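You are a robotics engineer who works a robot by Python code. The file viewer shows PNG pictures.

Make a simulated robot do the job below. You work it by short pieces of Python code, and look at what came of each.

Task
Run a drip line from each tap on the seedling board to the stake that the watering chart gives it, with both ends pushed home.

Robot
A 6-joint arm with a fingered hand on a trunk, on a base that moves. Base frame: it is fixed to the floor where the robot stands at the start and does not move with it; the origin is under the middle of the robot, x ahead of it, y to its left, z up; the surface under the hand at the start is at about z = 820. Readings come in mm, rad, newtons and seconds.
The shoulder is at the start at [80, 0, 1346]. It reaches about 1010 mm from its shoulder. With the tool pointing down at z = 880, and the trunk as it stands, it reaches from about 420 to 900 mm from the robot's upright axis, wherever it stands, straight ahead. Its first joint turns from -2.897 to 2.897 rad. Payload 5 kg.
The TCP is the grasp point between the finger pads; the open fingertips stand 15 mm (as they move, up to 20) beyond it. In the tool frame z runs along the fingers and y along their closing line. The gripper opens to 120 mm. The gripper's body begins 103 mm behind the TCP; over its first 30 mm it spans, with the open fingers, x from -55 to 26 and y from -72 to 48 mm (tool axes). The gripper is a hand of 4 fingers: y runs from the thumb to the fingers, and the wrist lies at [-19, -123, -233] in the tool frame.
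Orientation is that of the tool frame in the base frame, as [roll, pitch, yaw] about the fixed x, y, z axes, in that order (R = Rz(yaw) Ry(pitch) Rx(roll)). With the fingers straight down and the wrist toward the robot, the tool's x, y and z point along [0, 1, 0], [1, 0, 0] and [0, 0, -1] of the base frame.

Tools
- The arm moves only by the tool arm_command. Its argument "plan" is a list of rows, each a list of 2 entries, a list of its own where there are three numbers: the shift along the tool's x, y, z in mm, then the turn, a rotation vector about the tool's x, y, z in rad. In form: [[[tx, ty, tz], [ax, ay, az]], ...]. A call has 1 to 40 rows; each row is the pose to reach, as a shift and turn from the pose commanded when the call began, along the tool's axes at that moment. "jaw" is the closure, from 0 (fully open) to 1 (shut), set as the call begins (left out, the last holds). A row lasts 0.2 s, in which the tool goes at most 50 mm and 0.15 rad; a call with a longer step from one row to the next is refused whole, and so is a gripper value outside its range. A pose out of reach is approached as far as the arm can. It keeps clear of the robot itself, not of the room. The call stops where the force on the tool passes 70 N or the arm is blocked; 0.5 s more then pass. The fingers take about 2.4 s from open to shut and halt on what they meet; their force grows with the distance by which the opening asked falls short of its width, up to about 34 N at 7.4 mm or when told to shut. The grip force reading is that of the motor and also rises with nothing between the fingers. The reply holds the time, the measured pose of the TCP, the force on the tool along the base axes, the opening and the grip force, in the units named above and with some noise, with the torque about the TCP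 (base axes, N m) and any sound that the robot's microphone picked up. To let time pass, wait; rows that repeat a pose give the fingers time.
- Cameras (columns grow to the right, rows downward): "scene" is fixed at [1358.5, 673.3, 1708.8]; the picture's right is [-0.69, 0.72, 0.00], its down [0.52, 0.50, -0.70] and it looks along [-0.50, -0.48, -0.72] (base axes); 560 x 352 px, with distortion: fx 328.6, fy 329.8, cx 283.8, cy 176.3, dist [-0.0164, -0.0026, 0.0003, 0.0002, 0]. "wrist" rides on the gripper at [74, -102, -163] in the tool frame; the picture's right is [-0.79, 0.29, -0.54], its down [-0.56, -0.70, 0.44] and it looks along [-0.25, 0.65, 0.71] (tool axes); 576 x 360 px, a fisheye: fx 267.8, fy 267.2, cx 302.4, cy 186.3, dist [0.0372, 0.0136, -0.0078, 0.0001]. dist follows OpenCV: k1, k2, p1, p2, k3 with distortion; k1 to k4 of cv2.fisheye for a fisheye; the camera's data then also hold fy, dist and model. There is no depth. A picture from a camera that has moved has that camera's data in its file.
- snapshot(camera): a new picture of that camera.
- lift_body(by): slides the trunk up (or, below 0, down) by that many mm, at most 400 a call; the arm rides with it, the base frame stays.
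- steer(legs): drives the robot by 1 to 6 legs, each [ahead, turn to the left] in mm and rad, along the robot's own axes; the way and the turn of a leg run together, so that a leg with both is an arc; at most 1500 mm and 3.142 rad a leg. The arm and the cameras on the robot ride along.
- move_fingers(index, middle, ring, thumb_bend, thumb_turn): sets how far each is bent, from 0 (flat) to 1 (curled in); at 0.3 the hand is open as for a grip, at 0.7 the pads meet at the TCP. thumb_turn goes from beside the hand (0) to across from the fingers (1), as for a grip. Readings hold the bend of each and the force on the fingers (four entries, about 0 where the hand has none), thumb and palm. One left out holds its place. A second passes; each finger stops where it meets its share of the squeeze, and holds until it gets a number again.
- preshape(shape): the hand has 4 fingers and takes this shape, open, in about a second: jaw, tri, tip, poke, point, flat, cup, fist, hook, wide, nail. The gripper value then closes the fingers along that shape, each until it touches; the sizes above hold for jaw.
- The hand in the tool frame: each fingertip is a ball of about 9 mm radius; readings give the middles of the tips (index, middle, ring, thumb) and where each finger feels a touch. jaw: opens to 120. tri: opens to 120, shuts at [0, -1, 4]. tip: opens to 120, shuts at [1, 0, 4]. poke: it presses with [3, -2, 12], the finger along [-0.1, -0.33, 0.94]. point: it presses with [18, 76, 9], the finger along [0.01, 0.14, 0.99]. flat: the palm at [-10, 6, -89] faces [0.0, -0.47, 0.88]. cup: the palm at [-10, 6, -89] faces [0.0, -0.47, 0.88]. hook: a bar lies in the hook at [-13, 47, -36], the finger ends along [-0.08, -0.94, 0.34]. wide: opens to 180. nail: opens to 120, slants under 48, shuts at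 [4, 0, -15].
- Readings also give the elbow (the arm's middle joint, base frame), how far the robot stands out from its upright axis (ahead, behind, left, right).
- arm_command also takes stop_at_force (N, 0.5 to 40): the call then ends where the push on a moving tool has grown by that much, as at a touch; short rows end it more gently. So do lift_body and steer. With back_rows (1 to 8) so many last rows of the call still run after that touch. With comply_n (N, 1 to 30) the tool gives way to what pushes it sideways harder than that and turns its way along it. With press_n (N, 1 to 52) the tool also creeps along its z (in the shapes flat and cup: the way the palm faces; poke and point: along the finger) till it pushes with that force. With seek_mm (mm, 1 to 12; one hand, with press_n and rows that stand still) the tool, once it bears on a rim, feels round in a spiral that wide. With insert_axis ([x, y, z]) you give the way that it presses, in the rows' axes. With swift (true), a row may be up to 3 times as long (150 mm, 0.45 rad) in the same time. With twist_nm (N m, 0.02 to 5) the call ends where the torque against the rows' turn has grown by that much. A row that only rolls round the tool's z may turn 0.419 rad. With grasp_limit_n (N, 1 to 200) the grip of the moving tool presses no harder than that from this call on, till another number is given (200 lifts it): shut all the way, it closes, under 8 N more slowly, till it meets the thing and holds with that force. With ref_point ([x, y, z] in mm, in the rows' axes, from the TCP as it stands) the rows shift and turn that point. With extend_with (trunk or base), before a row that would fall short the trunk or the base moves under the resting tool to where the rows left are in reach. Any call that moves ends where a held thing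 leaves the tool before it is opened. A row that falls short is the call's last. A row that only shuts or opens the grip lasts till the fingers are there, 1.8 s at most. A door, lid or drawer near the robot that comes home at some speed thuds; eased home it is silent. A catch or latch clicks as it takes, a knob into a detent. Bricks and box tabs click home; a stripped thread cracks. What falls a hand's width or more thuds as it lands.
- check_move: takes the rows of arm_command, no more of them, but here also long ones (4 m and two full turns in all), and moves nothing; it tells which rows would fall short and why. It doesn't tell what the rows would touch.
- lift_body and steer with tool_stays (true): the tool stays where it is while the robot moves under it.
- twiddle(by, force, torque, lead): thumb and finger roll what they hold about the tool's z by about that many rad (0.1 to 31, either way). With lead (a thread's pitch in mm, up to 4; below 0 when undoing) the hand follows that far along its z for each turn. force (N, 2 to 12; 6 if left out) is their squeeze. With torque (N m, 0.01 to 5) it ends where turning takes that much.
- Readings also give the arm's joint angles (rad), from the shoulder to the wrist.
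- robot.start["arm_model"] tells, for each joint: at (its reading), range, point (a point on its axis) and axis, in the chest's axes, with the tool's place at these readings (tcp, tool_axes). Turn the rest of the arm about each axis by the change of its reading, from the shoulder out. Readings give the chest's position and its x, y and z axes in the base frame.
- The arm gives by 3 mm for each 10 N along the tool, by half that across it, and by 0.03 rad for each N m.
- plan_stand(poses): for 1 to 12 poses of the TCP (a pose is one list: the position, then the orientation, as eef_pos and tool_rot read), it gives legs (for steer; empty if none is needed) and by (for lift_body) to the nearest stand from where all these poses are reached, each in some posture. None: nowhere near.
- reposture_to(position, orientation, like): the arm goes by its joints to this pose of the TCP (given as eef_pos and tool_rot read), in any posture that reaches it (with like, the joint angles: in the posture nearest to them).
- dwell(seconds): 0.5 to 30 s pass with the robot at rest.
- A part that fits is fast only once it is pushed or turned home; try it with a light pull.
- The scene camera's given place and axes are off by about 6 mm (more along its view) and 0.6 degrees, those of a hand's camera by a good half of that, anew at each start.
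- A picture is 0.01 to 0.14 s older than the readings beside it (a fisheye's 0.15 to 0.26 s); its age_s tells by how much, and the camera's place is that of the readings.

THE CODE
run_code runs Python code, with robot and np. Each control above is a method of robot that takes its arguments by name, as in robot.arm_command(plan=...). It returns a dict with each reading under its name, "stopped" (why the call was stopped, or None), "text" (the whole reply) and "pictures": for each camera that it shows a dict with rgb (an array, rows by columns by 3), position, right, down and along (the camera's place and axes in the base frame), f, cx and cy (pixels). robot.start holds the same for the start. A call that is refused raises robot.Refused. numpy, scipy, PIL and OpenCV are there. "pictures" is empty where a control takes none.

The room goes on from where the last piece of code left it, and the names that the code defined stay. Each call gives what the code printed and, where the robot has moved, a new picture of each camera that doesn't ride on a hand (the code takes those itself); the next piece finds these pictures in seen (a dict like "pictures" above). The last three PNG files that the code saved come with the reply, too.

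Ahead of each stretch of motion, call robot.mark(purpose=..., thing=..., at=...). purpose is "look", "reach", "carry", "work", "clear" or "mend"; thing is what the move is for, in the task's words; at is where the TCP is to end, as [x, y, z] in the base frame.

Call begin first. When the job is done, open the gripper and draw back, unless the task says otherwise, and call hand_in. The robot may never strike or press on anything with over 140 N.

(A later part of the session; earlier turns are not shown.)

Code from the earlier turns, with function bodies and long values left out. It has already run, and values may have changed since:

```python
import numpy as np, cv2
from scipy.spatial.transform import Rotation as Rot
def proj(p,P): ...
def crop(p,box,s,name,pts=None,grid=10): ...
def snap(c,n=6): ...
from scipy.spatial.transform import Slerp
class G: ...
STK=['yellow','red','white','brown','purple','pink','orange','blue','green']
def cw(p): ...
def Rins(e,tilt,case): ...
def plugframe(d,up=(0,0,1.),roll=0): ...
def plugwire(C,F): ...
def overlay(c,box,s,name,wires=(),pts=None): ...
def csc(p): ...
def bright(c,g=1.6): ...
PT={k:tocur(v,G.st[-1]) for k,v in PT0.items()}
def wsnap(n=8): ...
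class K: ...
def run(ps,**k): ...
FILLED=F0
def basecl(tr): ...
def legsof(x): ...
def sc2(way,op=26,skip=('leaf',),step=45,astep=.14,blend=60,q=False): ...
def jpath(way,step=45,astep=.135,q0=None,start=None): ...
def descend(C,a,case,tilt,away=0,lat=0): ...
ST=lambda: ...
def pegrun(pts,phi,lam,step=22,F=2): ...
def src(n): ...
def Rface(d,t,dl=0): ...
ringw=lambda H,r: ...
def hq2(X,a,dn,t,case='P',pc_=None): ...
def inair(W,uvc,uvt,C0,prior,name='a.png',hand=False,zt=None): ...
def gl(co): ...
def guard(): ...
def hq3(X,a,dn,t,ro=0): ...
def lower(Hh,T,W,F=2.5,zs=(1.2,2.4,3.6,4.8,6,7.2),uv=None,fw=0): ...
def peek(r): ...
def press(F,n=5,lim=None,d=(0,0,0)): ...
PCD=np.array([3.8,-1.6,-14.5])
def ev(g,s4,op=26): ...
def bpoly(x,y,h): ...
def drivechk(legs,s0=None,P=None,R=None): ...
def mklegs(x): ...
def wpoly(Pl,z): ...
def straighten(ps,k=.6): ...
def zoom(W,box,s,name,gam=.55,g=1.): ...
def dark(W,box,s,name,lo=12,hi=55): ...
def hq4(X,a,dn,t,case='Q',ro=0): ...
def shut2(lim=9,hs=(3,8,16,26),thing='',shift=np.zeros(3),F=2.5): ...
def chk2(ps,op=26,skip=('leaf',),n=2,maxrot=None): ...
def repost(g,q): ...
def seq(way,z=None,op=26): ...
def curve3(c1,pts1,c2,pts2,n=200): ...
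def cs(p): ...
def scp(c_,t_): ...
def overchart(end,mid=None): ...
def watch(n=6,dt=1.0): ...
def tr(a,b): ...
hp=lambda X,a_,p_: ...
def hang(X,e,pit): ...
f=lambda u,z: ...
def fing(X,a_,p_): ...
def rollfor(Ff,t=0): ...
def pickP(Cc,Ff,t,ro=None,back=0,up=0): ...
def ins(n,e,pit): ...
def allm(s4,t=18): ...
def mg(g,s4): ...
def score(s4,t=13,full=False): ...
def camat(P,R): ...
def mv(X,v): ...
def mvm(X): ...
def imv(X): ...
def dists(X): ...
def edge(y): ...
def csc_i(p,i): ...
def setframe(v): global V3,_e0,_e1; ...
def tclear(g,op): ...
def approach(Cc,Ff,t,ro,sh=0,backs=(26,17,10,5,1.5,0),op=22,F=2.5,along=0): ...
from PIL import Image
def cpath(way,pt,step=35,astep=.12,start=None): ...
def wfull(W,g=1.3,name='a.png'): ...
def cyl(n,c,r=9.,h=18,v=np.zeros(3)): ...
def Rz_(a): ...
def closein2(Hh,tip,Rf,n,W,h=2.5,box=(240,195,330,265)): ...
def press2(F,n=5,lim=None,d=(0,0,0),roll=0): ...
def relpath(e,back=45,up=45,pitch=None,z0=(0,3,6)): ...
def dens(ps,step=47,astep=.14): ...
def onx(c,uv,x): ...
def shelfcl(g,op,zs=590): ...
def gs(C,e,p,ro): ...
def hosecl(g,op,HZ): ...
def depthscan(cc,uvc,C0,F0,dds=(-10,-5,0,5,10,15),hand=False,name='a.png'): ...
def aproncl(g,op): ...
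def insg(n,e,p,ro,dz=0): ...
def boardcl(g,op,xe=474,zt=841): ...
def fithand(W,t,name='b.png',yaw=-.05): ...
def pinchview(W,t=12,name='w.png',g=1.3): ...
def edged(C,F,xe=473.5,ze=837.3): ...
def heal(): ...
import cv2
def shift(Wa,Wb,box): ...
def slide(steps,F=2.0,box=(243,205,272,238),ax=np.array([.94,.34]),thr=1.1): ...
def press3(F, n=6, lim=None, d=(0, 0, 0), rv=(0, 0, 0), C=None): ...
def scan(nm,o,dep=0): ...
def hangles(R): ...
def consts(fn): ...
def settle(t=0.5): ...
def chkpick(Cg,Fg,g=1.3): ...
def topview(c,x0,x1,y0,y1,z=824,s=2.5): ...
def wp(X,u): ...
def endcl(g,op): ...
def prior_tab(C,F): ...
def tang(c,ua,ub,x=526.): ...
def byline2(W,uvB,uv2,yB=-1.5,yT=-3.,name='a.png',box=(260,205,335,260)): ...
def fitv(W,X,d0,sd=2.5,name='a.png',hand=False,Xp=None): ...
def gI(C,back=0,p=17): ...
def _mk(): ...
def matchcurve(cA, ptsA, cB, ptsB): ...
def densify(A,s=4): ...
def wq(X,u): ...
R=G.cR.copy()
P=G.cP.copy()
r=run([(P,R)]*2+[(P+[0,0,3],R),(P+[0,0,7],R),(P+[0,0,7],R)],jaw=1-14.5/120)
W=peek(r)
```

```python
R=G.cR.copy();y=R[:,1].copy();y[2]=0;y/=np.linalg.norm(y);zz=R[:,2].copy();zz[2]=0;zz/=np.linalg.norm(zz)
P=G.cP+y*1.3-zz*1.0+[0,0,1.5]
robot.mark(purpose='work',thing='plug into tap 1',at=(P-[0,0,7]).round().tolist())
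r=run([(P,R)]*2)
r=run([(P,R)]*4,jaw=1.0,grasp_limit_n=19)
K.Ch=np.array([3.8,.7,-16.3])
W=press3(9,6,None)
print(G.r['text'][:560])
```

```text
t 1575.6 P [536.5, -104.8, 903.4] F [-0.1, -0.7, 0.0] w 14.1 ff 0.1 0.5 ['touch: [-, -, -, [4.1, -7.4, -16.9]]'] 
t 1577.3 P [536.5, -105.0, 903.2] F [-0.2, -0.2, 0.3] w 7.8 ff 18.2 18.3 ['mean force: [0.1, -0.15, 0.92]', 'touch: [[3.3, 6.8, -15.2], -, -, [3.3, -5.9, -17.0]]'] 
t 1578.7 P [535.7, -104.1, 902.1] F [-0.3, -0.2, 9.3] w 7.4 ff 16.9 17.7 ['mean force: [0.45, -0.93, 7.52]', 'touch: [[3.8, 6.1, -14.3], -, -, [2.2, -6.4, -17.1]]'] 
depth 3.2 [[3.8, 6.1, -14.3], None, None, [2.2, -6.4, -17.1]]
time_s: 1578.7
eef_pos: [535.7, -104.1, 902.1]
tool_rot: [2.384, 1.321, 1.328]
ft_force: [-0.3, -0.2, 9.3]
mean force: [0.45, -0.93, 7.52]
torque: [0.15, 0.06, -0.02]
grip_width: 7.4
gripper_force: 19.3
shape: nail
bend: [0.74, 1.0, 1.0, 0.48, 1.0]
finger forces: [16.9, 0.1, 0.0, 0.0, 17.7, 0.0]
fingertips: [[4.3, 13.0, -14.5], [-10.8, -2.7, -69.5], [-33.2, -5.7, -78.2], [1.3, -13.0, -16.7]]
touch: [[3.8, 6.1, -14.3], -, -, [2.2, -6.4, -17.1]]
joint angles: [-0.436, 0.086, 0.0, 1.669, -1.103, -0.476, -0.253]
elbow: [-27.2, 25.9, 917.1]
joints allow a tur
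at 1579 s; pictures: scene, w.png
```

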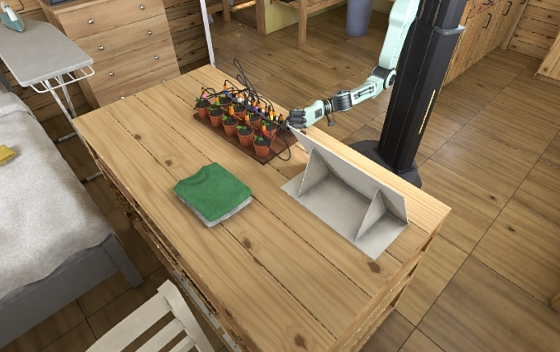

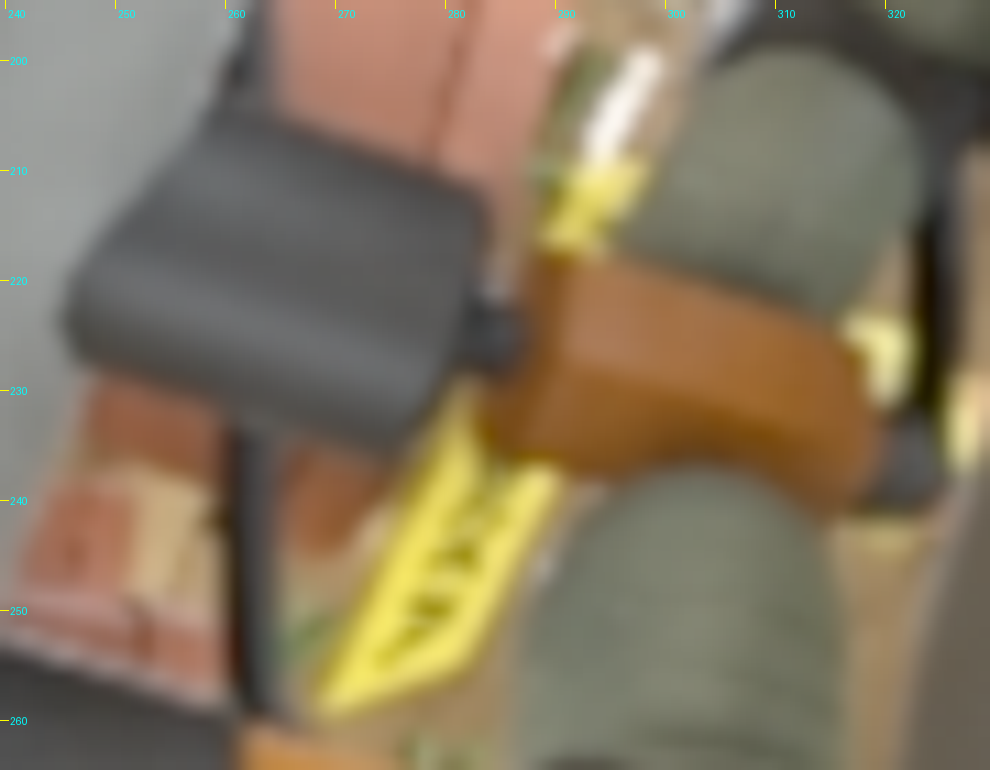

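```python
print(G.r['time_s'],G.r['eef_pos'])
W=press3(18,7,20,d=np.array([0,-.3,0]))
print(G.r['text'][:560])
```

```text
1578.7 [535.7, -104.1, 902.1]
t 1580.3 P [535.4, -103.1, 897.6] F [1.4, -1.4, 16.2] w 7.4 ff 17.4 18.7 ['mean force: [1.08, -1.29, 16.07]', 'touch: [[3.9, 6.4, -15.5], -, -, [0.2, -6.2, -17.6]]'] 
depth 7.5 [[3.9, 6.4, -15.5], None, None, [0.2, -6.2, -17.6]]
time_s: 1580.3
eef_pos: [535.4, -103.1, 897.6]
tool_rot: [2.371, 1.318, 1.316]
ft_force: [1.4, -1.4, 16.2]
mean force: [1.08, -1.29, 16.07]
torque: [0.3, 0.12, 0.03]
grip_width: 7.4
gripper_force: 20.4
shape: nail
bend: [0.74, 1.0, 1.0, 0.48, 1.0]
finger forces: [17.4, 0.0, 0.1, 0.1, 18.7, 0.0]
fingertips: [[6.3, 13.6, -13.7], [-10.8, -2.7, -69.5], [-33.2, -5.7, -78.2], [-1.3, -12.1, -18.1]]
touch: [[3.9, 6.4, -15.5], -, -, [0.2, -6.2, -17.6]]
joint angles: [-0.433, 0.086, 0.0, 1.655, -1.127, -0.466, -0.222]
elbow: [-27.2, 25.9, 917.1]
joints allow a tur
at 1580 s; pictures: scene, w.png
```

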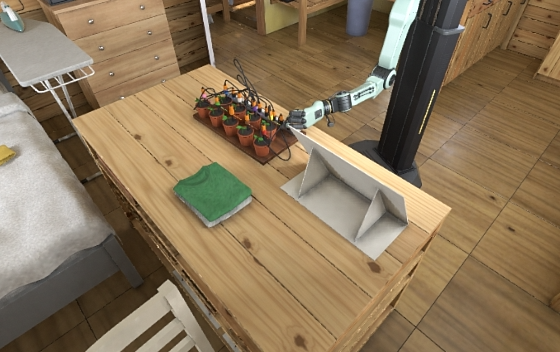

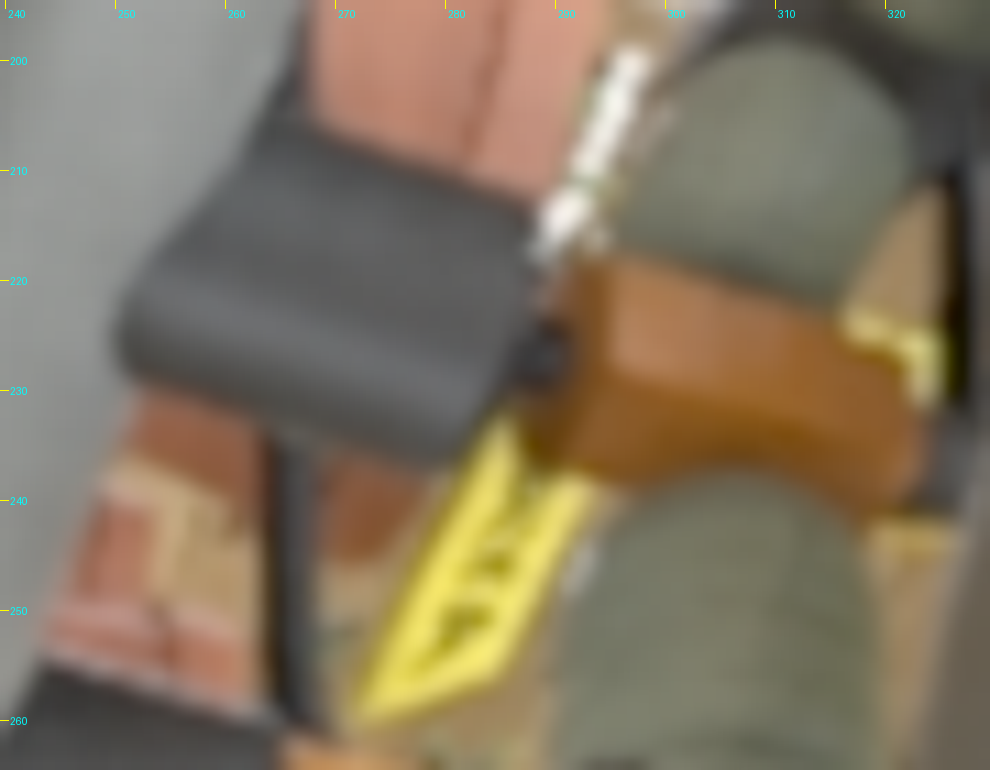

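```python
W=press3(18,8,None,d=-K.v*1.3,rv=-np.cross([0,0,1.],K.v)*4)
print(G.r['text'][:560])
```

```text
t 1582.3 P [535.1, -104.4, 889.3] F [-1.0, -2.2, 15.6] w 7.5 ff 16.7 19.2 ['mean force: [-1.14, -2.0, 16.22]', 'touch: [[3.6, 6.6, -14.9], -, -, [0.2, -6.6, -17.0]]', 'heard: snap'] 
depth 15.4 [[3.6, 6.6, -14.9], None, None, [0.2, -6.6, -17.0]]
time_s: 1582.3
eef_pos: [535.1, -104.4, 889.3]
tool_rot: [2.111, 1.333, 1.064]
ft_force: [-1.0, -2.2, 15.6]
mean force: [-1.14, -2.0, 16.22]
torque: [0.24, 0.12, 0.04]
grip_width: 7.5
gripper_force: 20.0
shape: nail
bend: [0.74, 1.0, 1.0, 0.48, 1.0]
finger forces: [16.7, 0.1, 0.1, 0.0, 19.2, 0.1]
fingertips: [[6.4, 12.8, -15.3], [-10.8, -2.7, -69.5], [-33.2, -5.7, -78.2], [-1.1, -12.4, -18.3]]
touch: [[3.6, 6.6, -14.9], -, -, [0.2, -6.6, -17.0]]
joint angles: [-0.44, 0.077, 0.0, 1.59, -1.419, -0.433, 0.059]
elbow: [-27.9, 23.4, 921.9]
joints allow a turn
at 1582 s; pictures: scene, w.png
```

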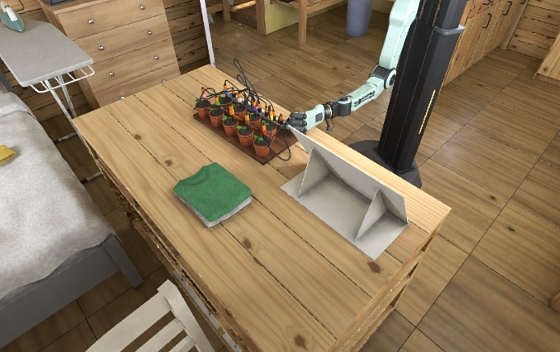

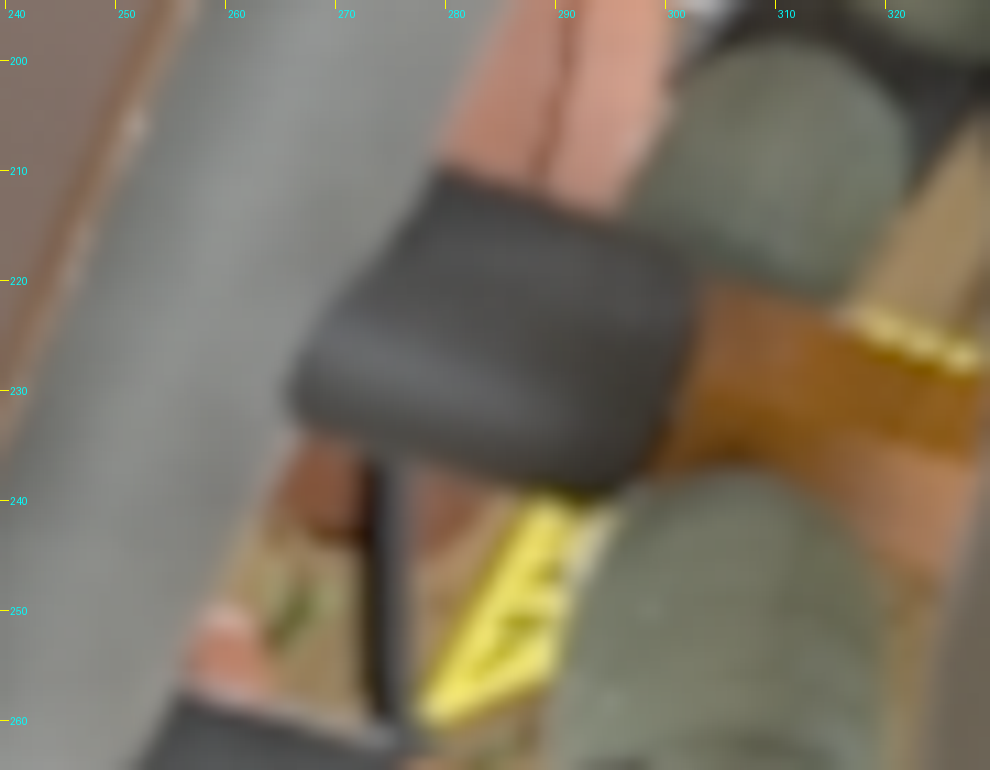

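```python
FILLED.add('t1');print(len(FILLED))
rel=relpath(-60,back=50,up=30,z0=(2,6,10))
pa=dens(rel)
Re=Rins(-50,24,'P');ge=(np.array([470,5,1010.])-Re@PCD,Re)
pb=cpath([ge],PCD,step=30,astep=.1,start=pa[-1]);ps=pa+pb
print(seq([pa[-1],ge]));ok=chk2(ps,26,skip=('leaf','t1'),n=4)
if ok:
    robot.mark(purpose='clear',thing='plug in tap 1',at=ge[0].round().tolist())
    r=run(pa,jaw=1-26/120)
    Wa=wsnap(10);wfull(Wa,1.25,'a.png');print(r['text'][:420])
```

```text
18
[(0.3, -0.6, -0.1, 34), (0.37, -1.1, -1.0, 131)]
turn 0.42 net 0.42 way 178 q7 -1.05..0.04
rows 13 marg 0.28 maxdq 0.26 [(11.5, 'board', 'hand', 0), (13.8, 'labels', 'hand', 0), (15.8, 't2', 'hand', 0), (19.0, 'table', 'cam', 0)] ok
t 1584.0 P [512.3, -60.6, 916.8] F [0.5, 0.6, -0.7] w 27.0 ff 0.0 0.0 [] 
time_s: 1584.0
eef_pos: [512.3, -60.6, 916.8]
tool_rot: [2.129, 1.337, 1.078]
ft_force: [0.5, 0.6, -0.7]
torque: [-0.01, 0.01, 0.02]
grip_width: 27.0
gripper_force: 0.0
shape: nail
bend: [0.71, 0.93, 0.95, 0.48, 1.0]
finger forces: [0.0, 0.0, 0.0, 0.1, 0.0, 0.0]
fingertips: [[3.9, 22.8, -14.5], [-11.5, -3.5, -55.7], [-33.5, -7.5, -66.3], [2.7, -22.5, -17.0]]
joint angles: [-0.553, 0.024, 0.0, 1.737, -1.299, -0.564, -
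at 1584 s; pictures: scene, a.png
```

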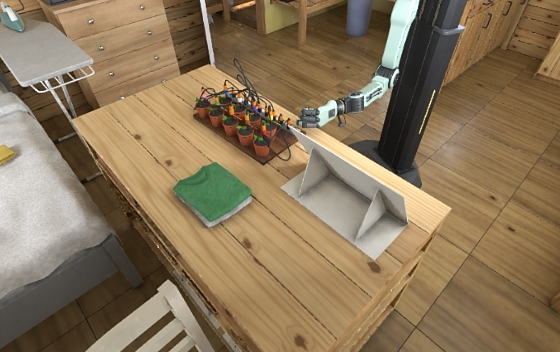

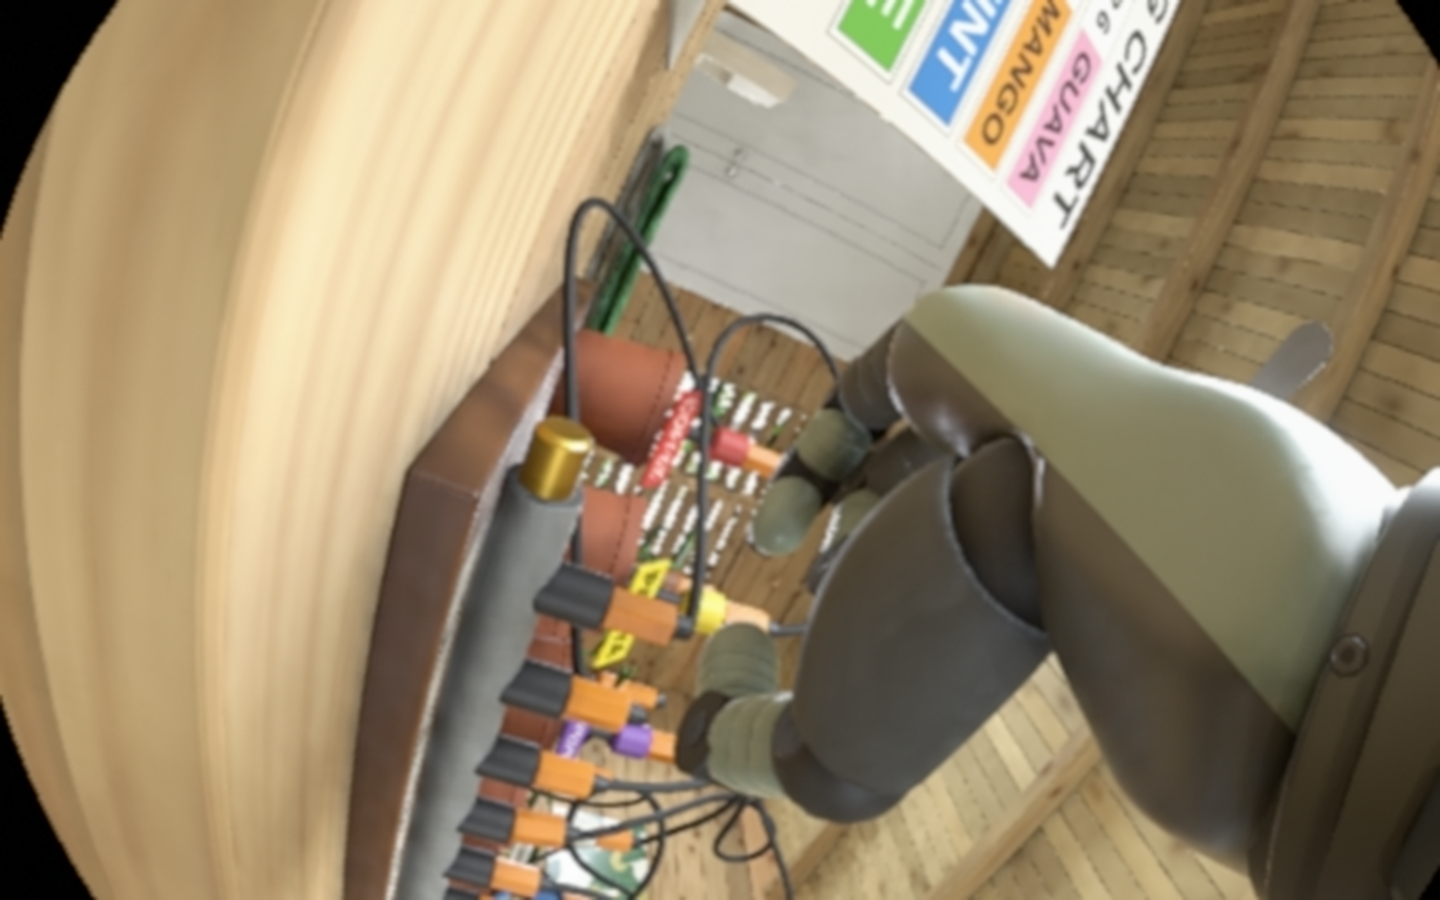

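```python
def camat(g):
    c=dict(cw(Wa));R0=Wa['R'];P0=Wa['P'];M=g[1]@R0.T
    c['position']=g[0]+M@(np.array(c['position'])-P0)
    for k in('right','down','along'): c[k]=M@np.array(c[k])
    return c
names=['t%d'%i for i in range(1,10)]+list(STK)
for X,e,p in [((470,-30,1030),-60,20),((460,-60,1040),-70,25),((450,-100,1040),-70,25),((440,-130,1050),-65,25),((440,-80,1050),-80,25)]:
    R_=Rins(e,p,'P');g=(np.array(X,float)-R_@PCD,R_);U=np.array([proj(camat(g),PT[n]) for n in names])
    print(X,e,p,seq([g]),'u %d..%d v %d..%d'%(U[:,0].min(),U[:,0].max(),U[:,1].min(),U[:,1].max()))
```

```text
(470, -30, 1030) -60 20 [(0.38, -1.1, -0.9, 129)] u 149..256 v 173..367
(460, -60, 1040) -70 25 [(0.39, -1.3, -0.8, 129)] u 170..270 v 134..333
(450, -100, 1040) -70 25 [(0.35, -1.3, -0.9, 122)] u 174..277 v 107..319
(440, -130, 1050) -65 25 [(0.28, -1.3, -1.1, 131)] u 169..275 v 99..317
(440, -80, 1050) -80 25 [(0.4, -1.4, -0.8, 137)] u 174..275 v 91..290
at 1584 s; pictures: none, as the robot has not moved
```

```python
R_=Rins(-72,24,'P');ge=(np.array([445,-60,1040.])-R_@PCD,R_)
sl=Slerp([0,1],Rot.from_matrix([G.cR,R_]));Rm_=sl(.35).as_matrix()
pb=cpath([(np.array([478,-38,965.])-Rm_@PCD,Rm_),ge],PCD,step=30,astep=.1)
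ok=chk2(pb,50,skip=('leaf',),n=4)
if ok:
    robot.mark(purpose='clear',thing='seedling board, all lines run',at=ge[0].round().tolist())
    r=run(pb+[pb[-1]]*2,jaw=1-60/120)
    W=wsnap(16);wfull(W,1.2,'a.png');crop(bright(W,1.25),(135,85,325,330),5,'b.png')
    S=snap('scene',24);cS=csc(S);crop(bright(cS,1.25),(180,50,315,170),8,'c.png');print(r['text'][:300])
```

```text
turn 0.39 net 0.39 way 136 q7 -0.82..-0.21
rows 7 marg 0.29 maxdq 0.17 [(48.4, 't1', 'hand', 0), (61.1, 'board', 'hand', 0), (62.5, 'table', 'cam', 0), (76.5, 't2', 'hand', 0)] ok
t 1585.8 P [452.0, -74.3, 1034.3] F [0.0, -0.4, 0.2] w 60.2 ff 0.0 0.0 ['mean force: [-0.26, -0.13, 0.21]'] 
time_s: 1585.8
eef_pos: [452.0, -74.3, 1034.3]
tool_rot: [-3.126, 1.159, 1.901]
ft_force: [0.0, -0.4, 0.2]
mean force: [-0.26, -0.13, 0.21]
torque: [0.03, -0.03, -0.01]
grip_width: 60.2
gripper_force: 0.0
shape: nail
bend: [0.54, 0.93, 0.95, 0.42, 1.0]
finger forces: [0.0, 0.1, 0.0, 0.0, 0.0, 0.0]
f
at 1586 s; pictures: scene, a.png, b.png, c.png
```

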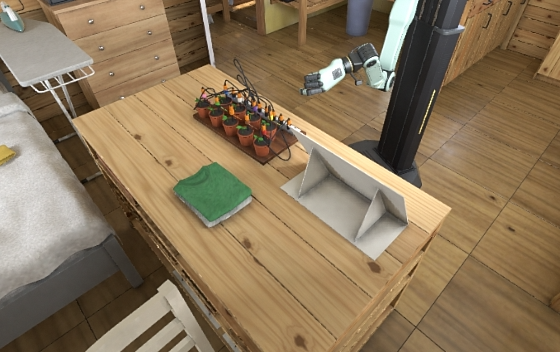

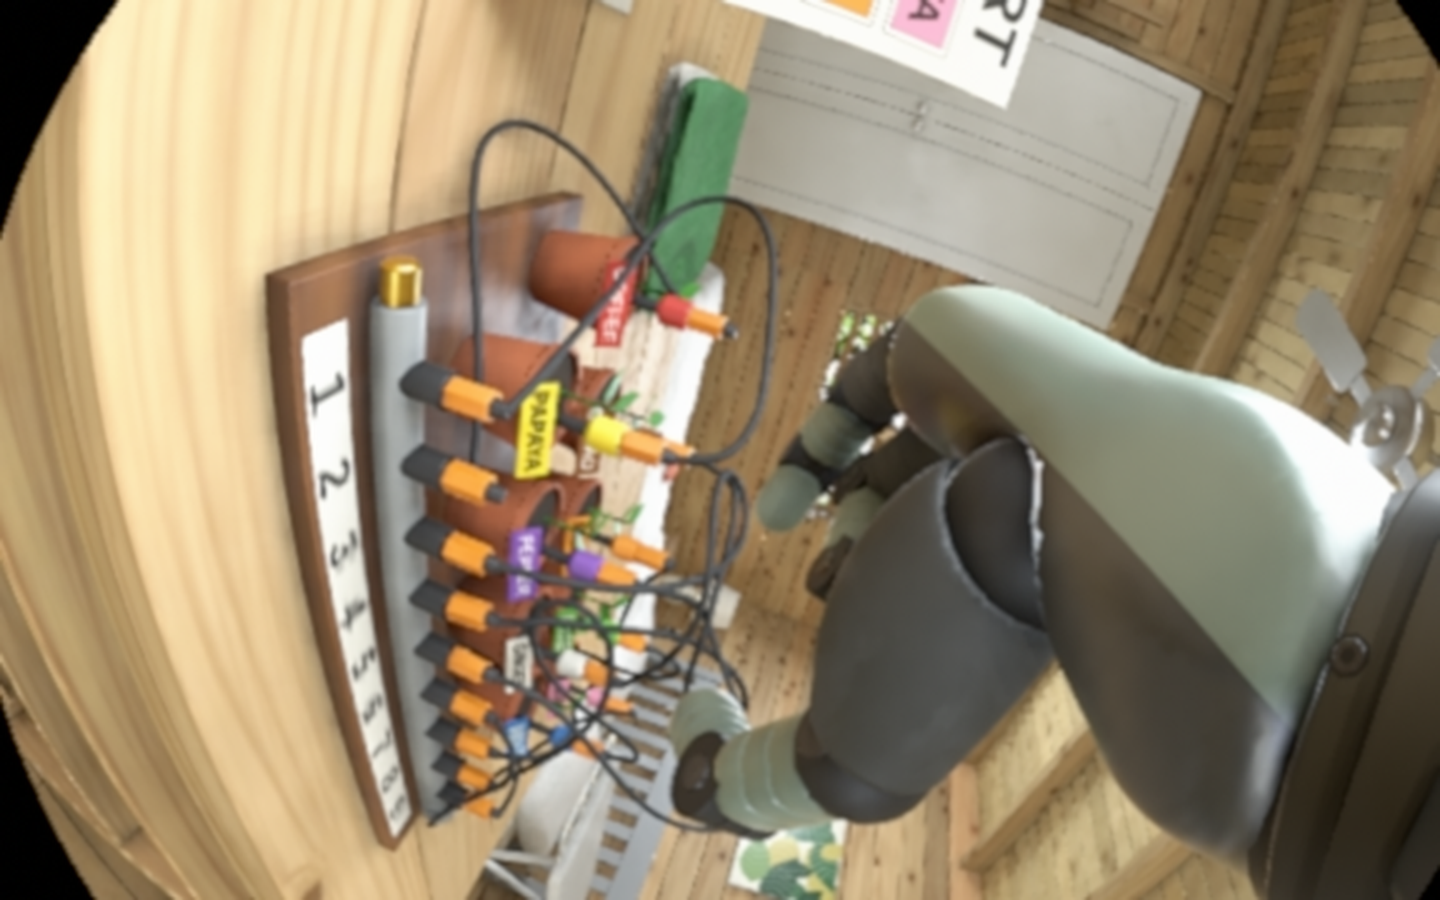

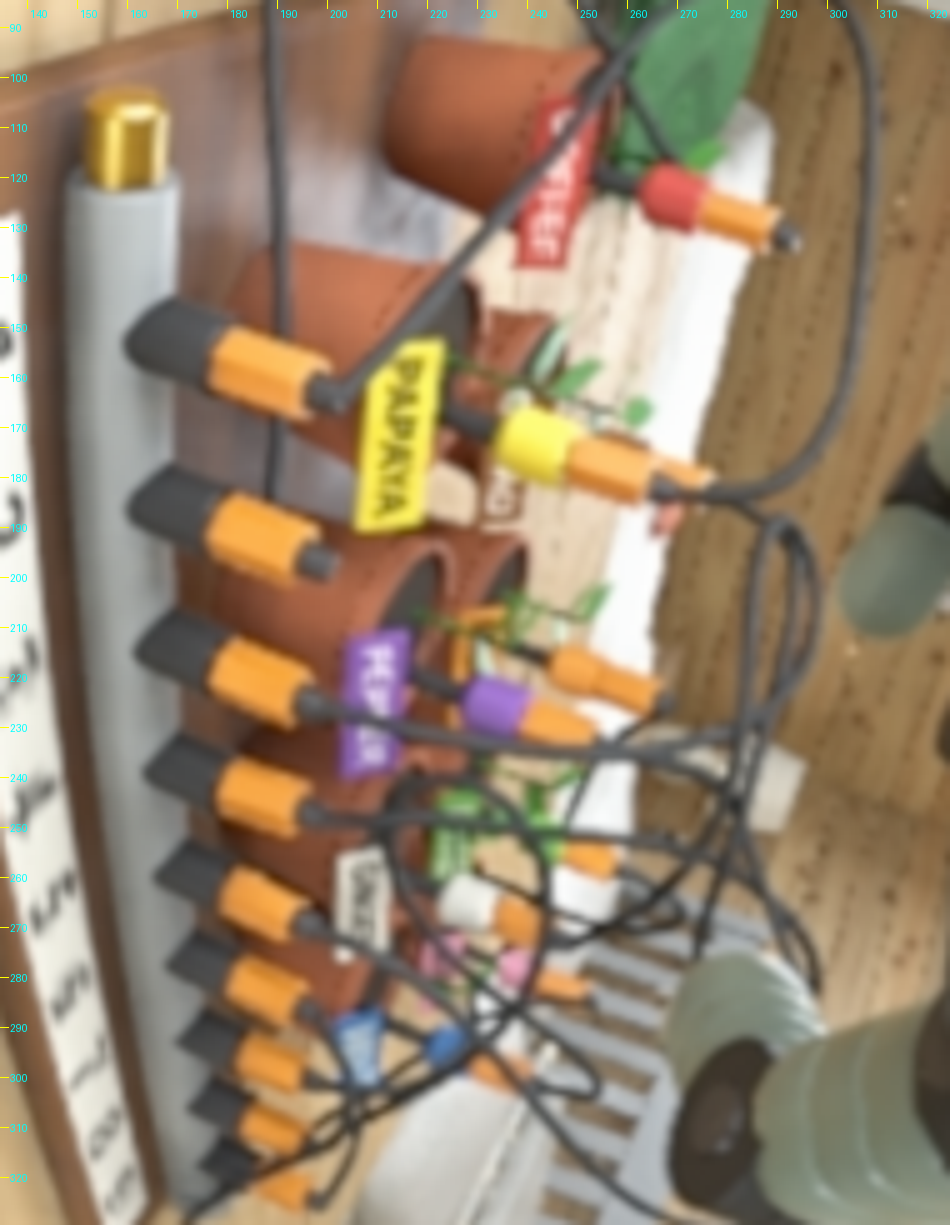

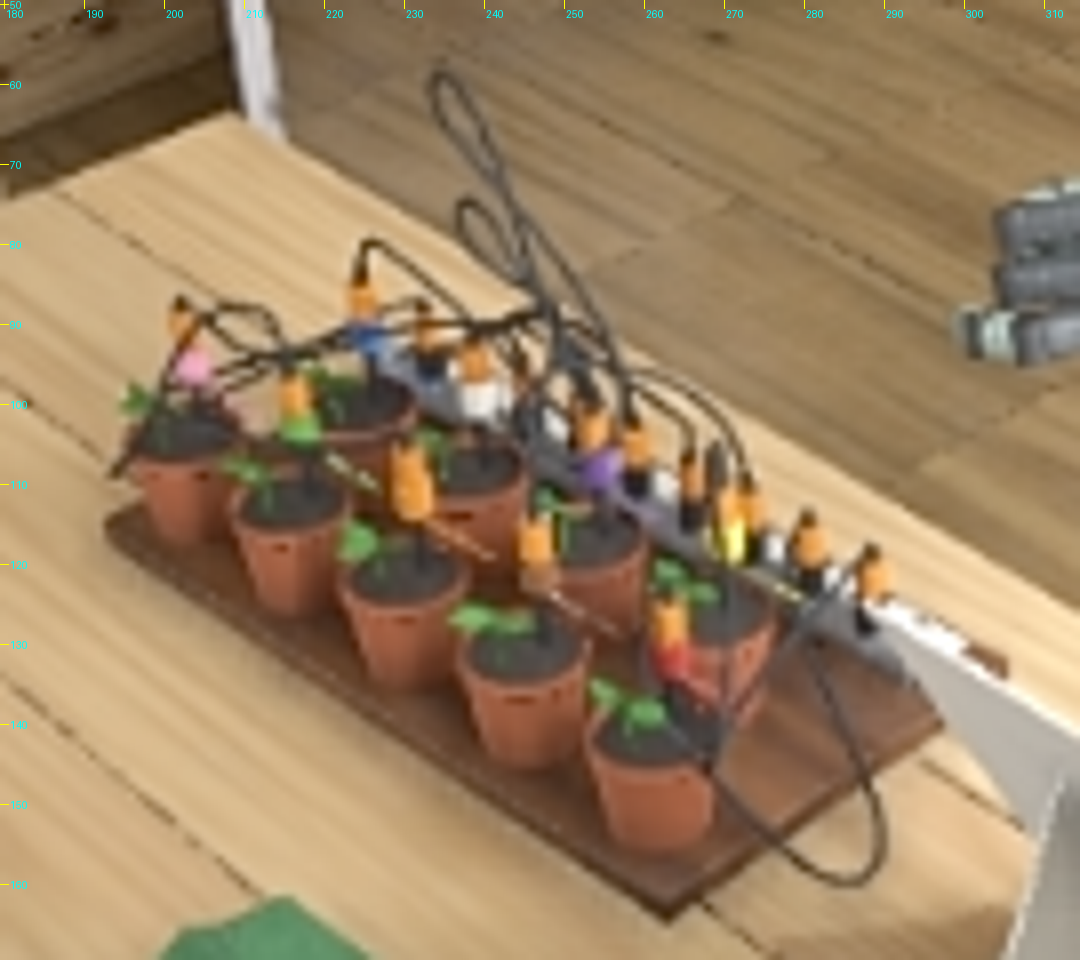

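```python
W=wsnap(30);c=cw(W)
L=[plugwire(PT[n]+[0,0,11.3]+(np.array([.5,-.9,-.3]) if n[0]=='t' else np.array([1.1,-1.1,.8])),plugframe([0,0,-1.],up=(1.,0,0)))[2:18:4] for n in names]
def ends(n):
    X=PT[n]+(np.array([.5,-.9,-.3]) if n[0]=='t' else np.array([1.1,-1.1,.8]));u=X-np.array(c['position']);u[2]=0;u/=np.linalg.norm(u);l=np.cross([0,0,1.],u)
    return np.array([[X+s*11*l+[0,0,z],X+s*16*l+[0,0,z]] for s in(-1,1) for z in(0,22)])
L=[ends(n) for n in names]
overlay(cw(bright(W,1.3)),(205,200,285,310),10,'a.png',L)
overlay(cw(bright(W,1.3)),(155,225,215,335),10,'b.png',L)
S=snap('scene',40);cS=csc(S);crop(bright(cS,1.2),(190,72,260,130),15,'c.png')
```

```text
at 1586 s; pictures: a.png, b.png, c.png
```

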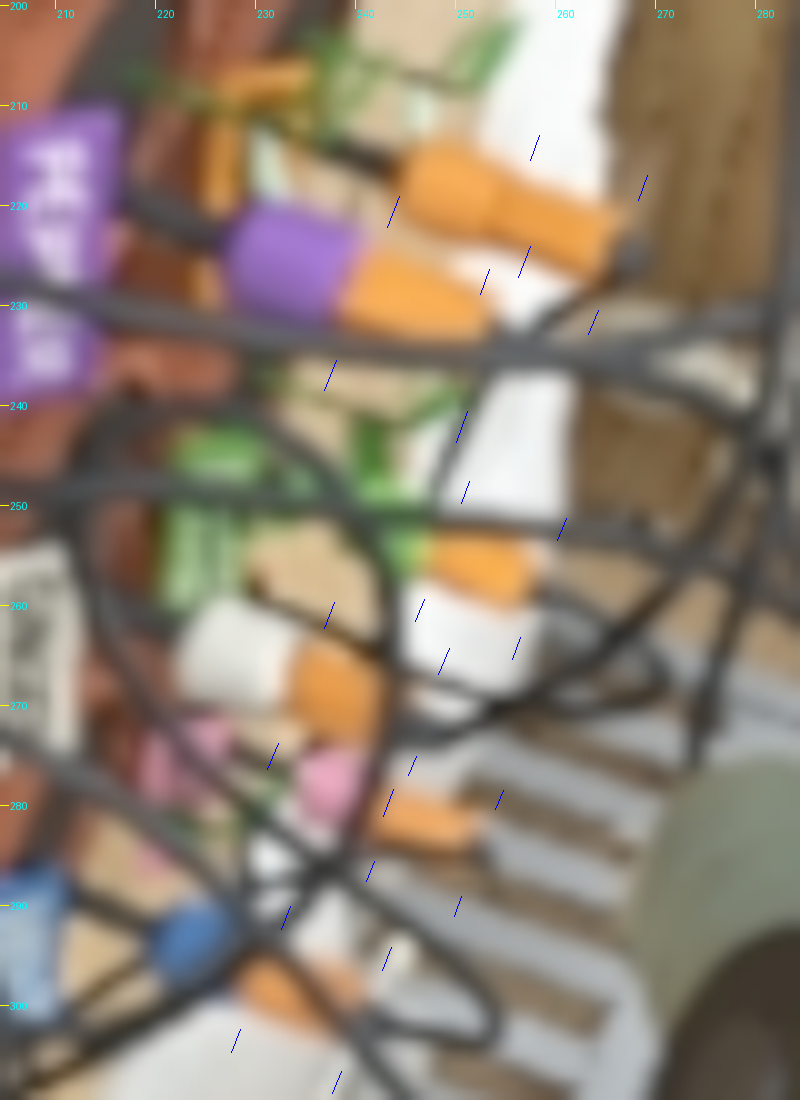

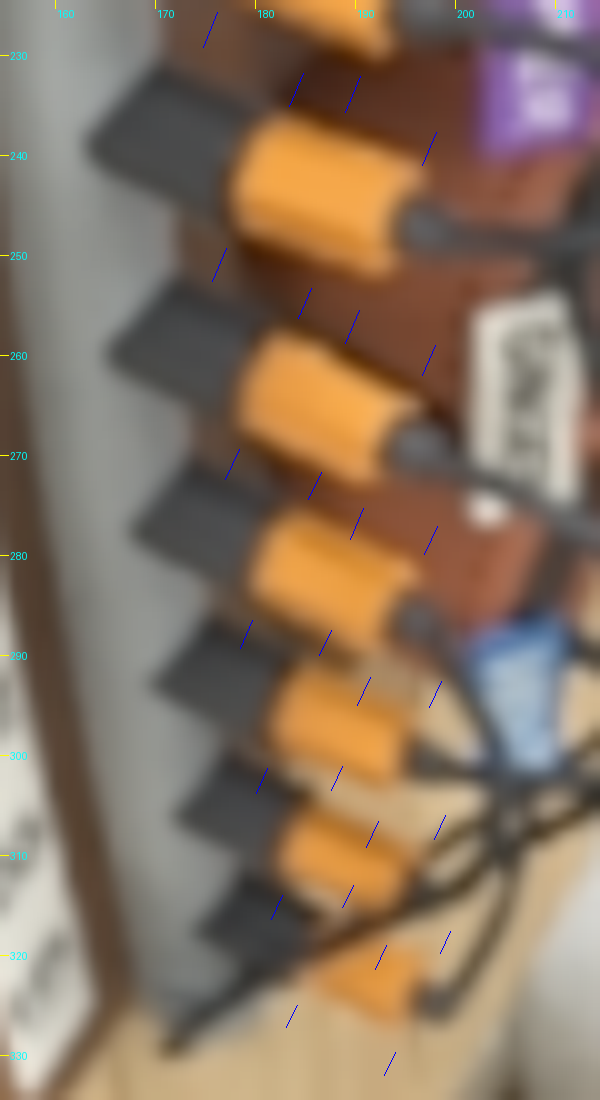

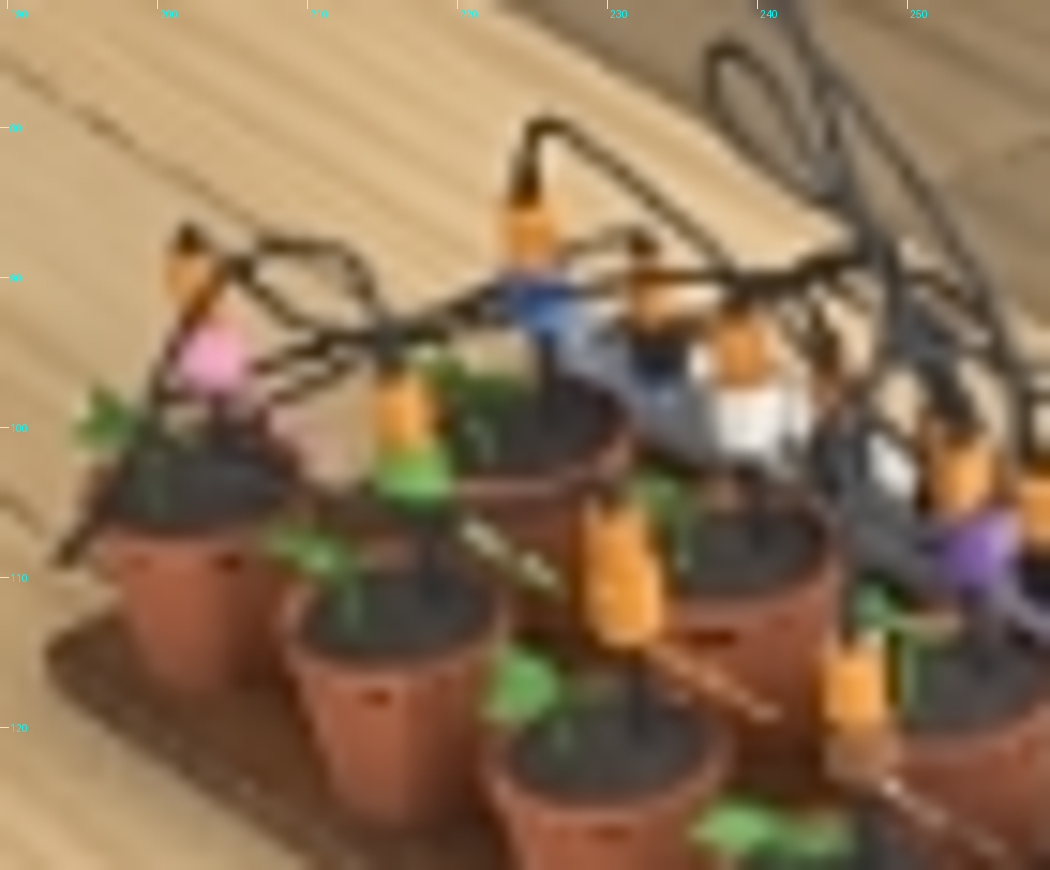

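```python
A=np.array(robot.start['pictures']['scene']['rgb'],float);B=S['rgb']
g=B.mean((0,1))/A.mean((0,1));D=np.abs(cv2.GaussianBlur(A*g,(3,3),0)-cv2.GaussianBlur(B,(3,3),0)).max(2)
im=np.vstack([np.hstack([A,B]),np.hstack([np.repeat(np.clip(D*3,0,255)[...,None],3,2),(A+B)/2])])
Image.fromarray(np.clip(im,0,255).astype('uint8')).resize((1568,986),Image.LANCZOS).save('a.png')
```

```text
at 1586 s; pictures: a.png
```

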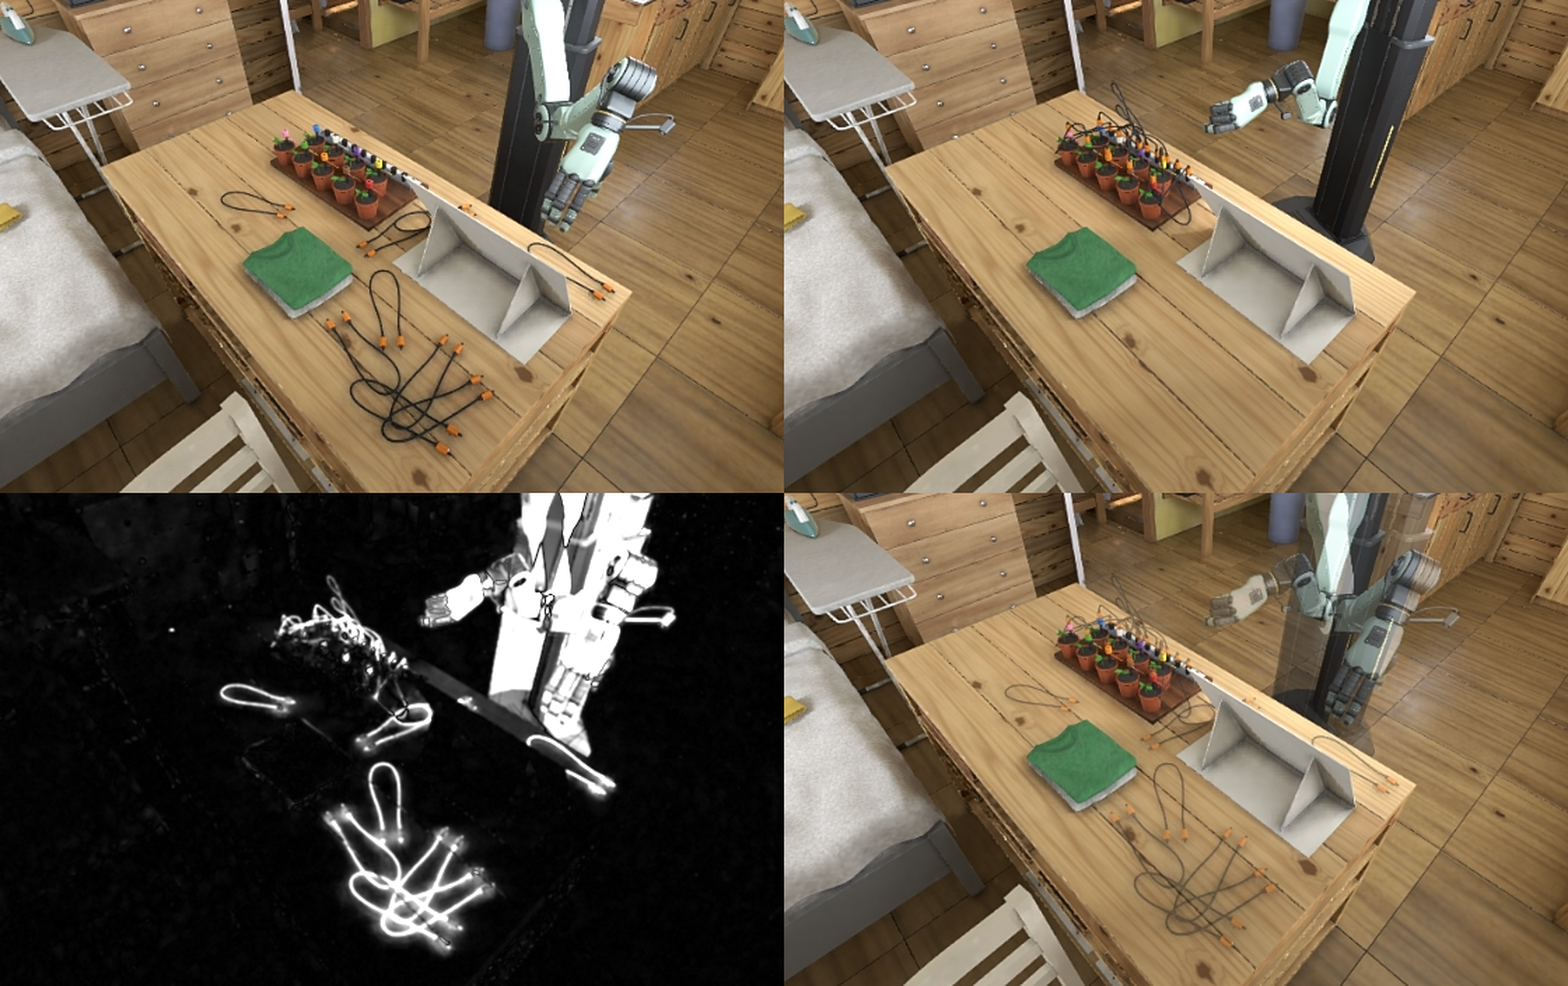

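Request:
hand_in()

```text
Handed in.
```

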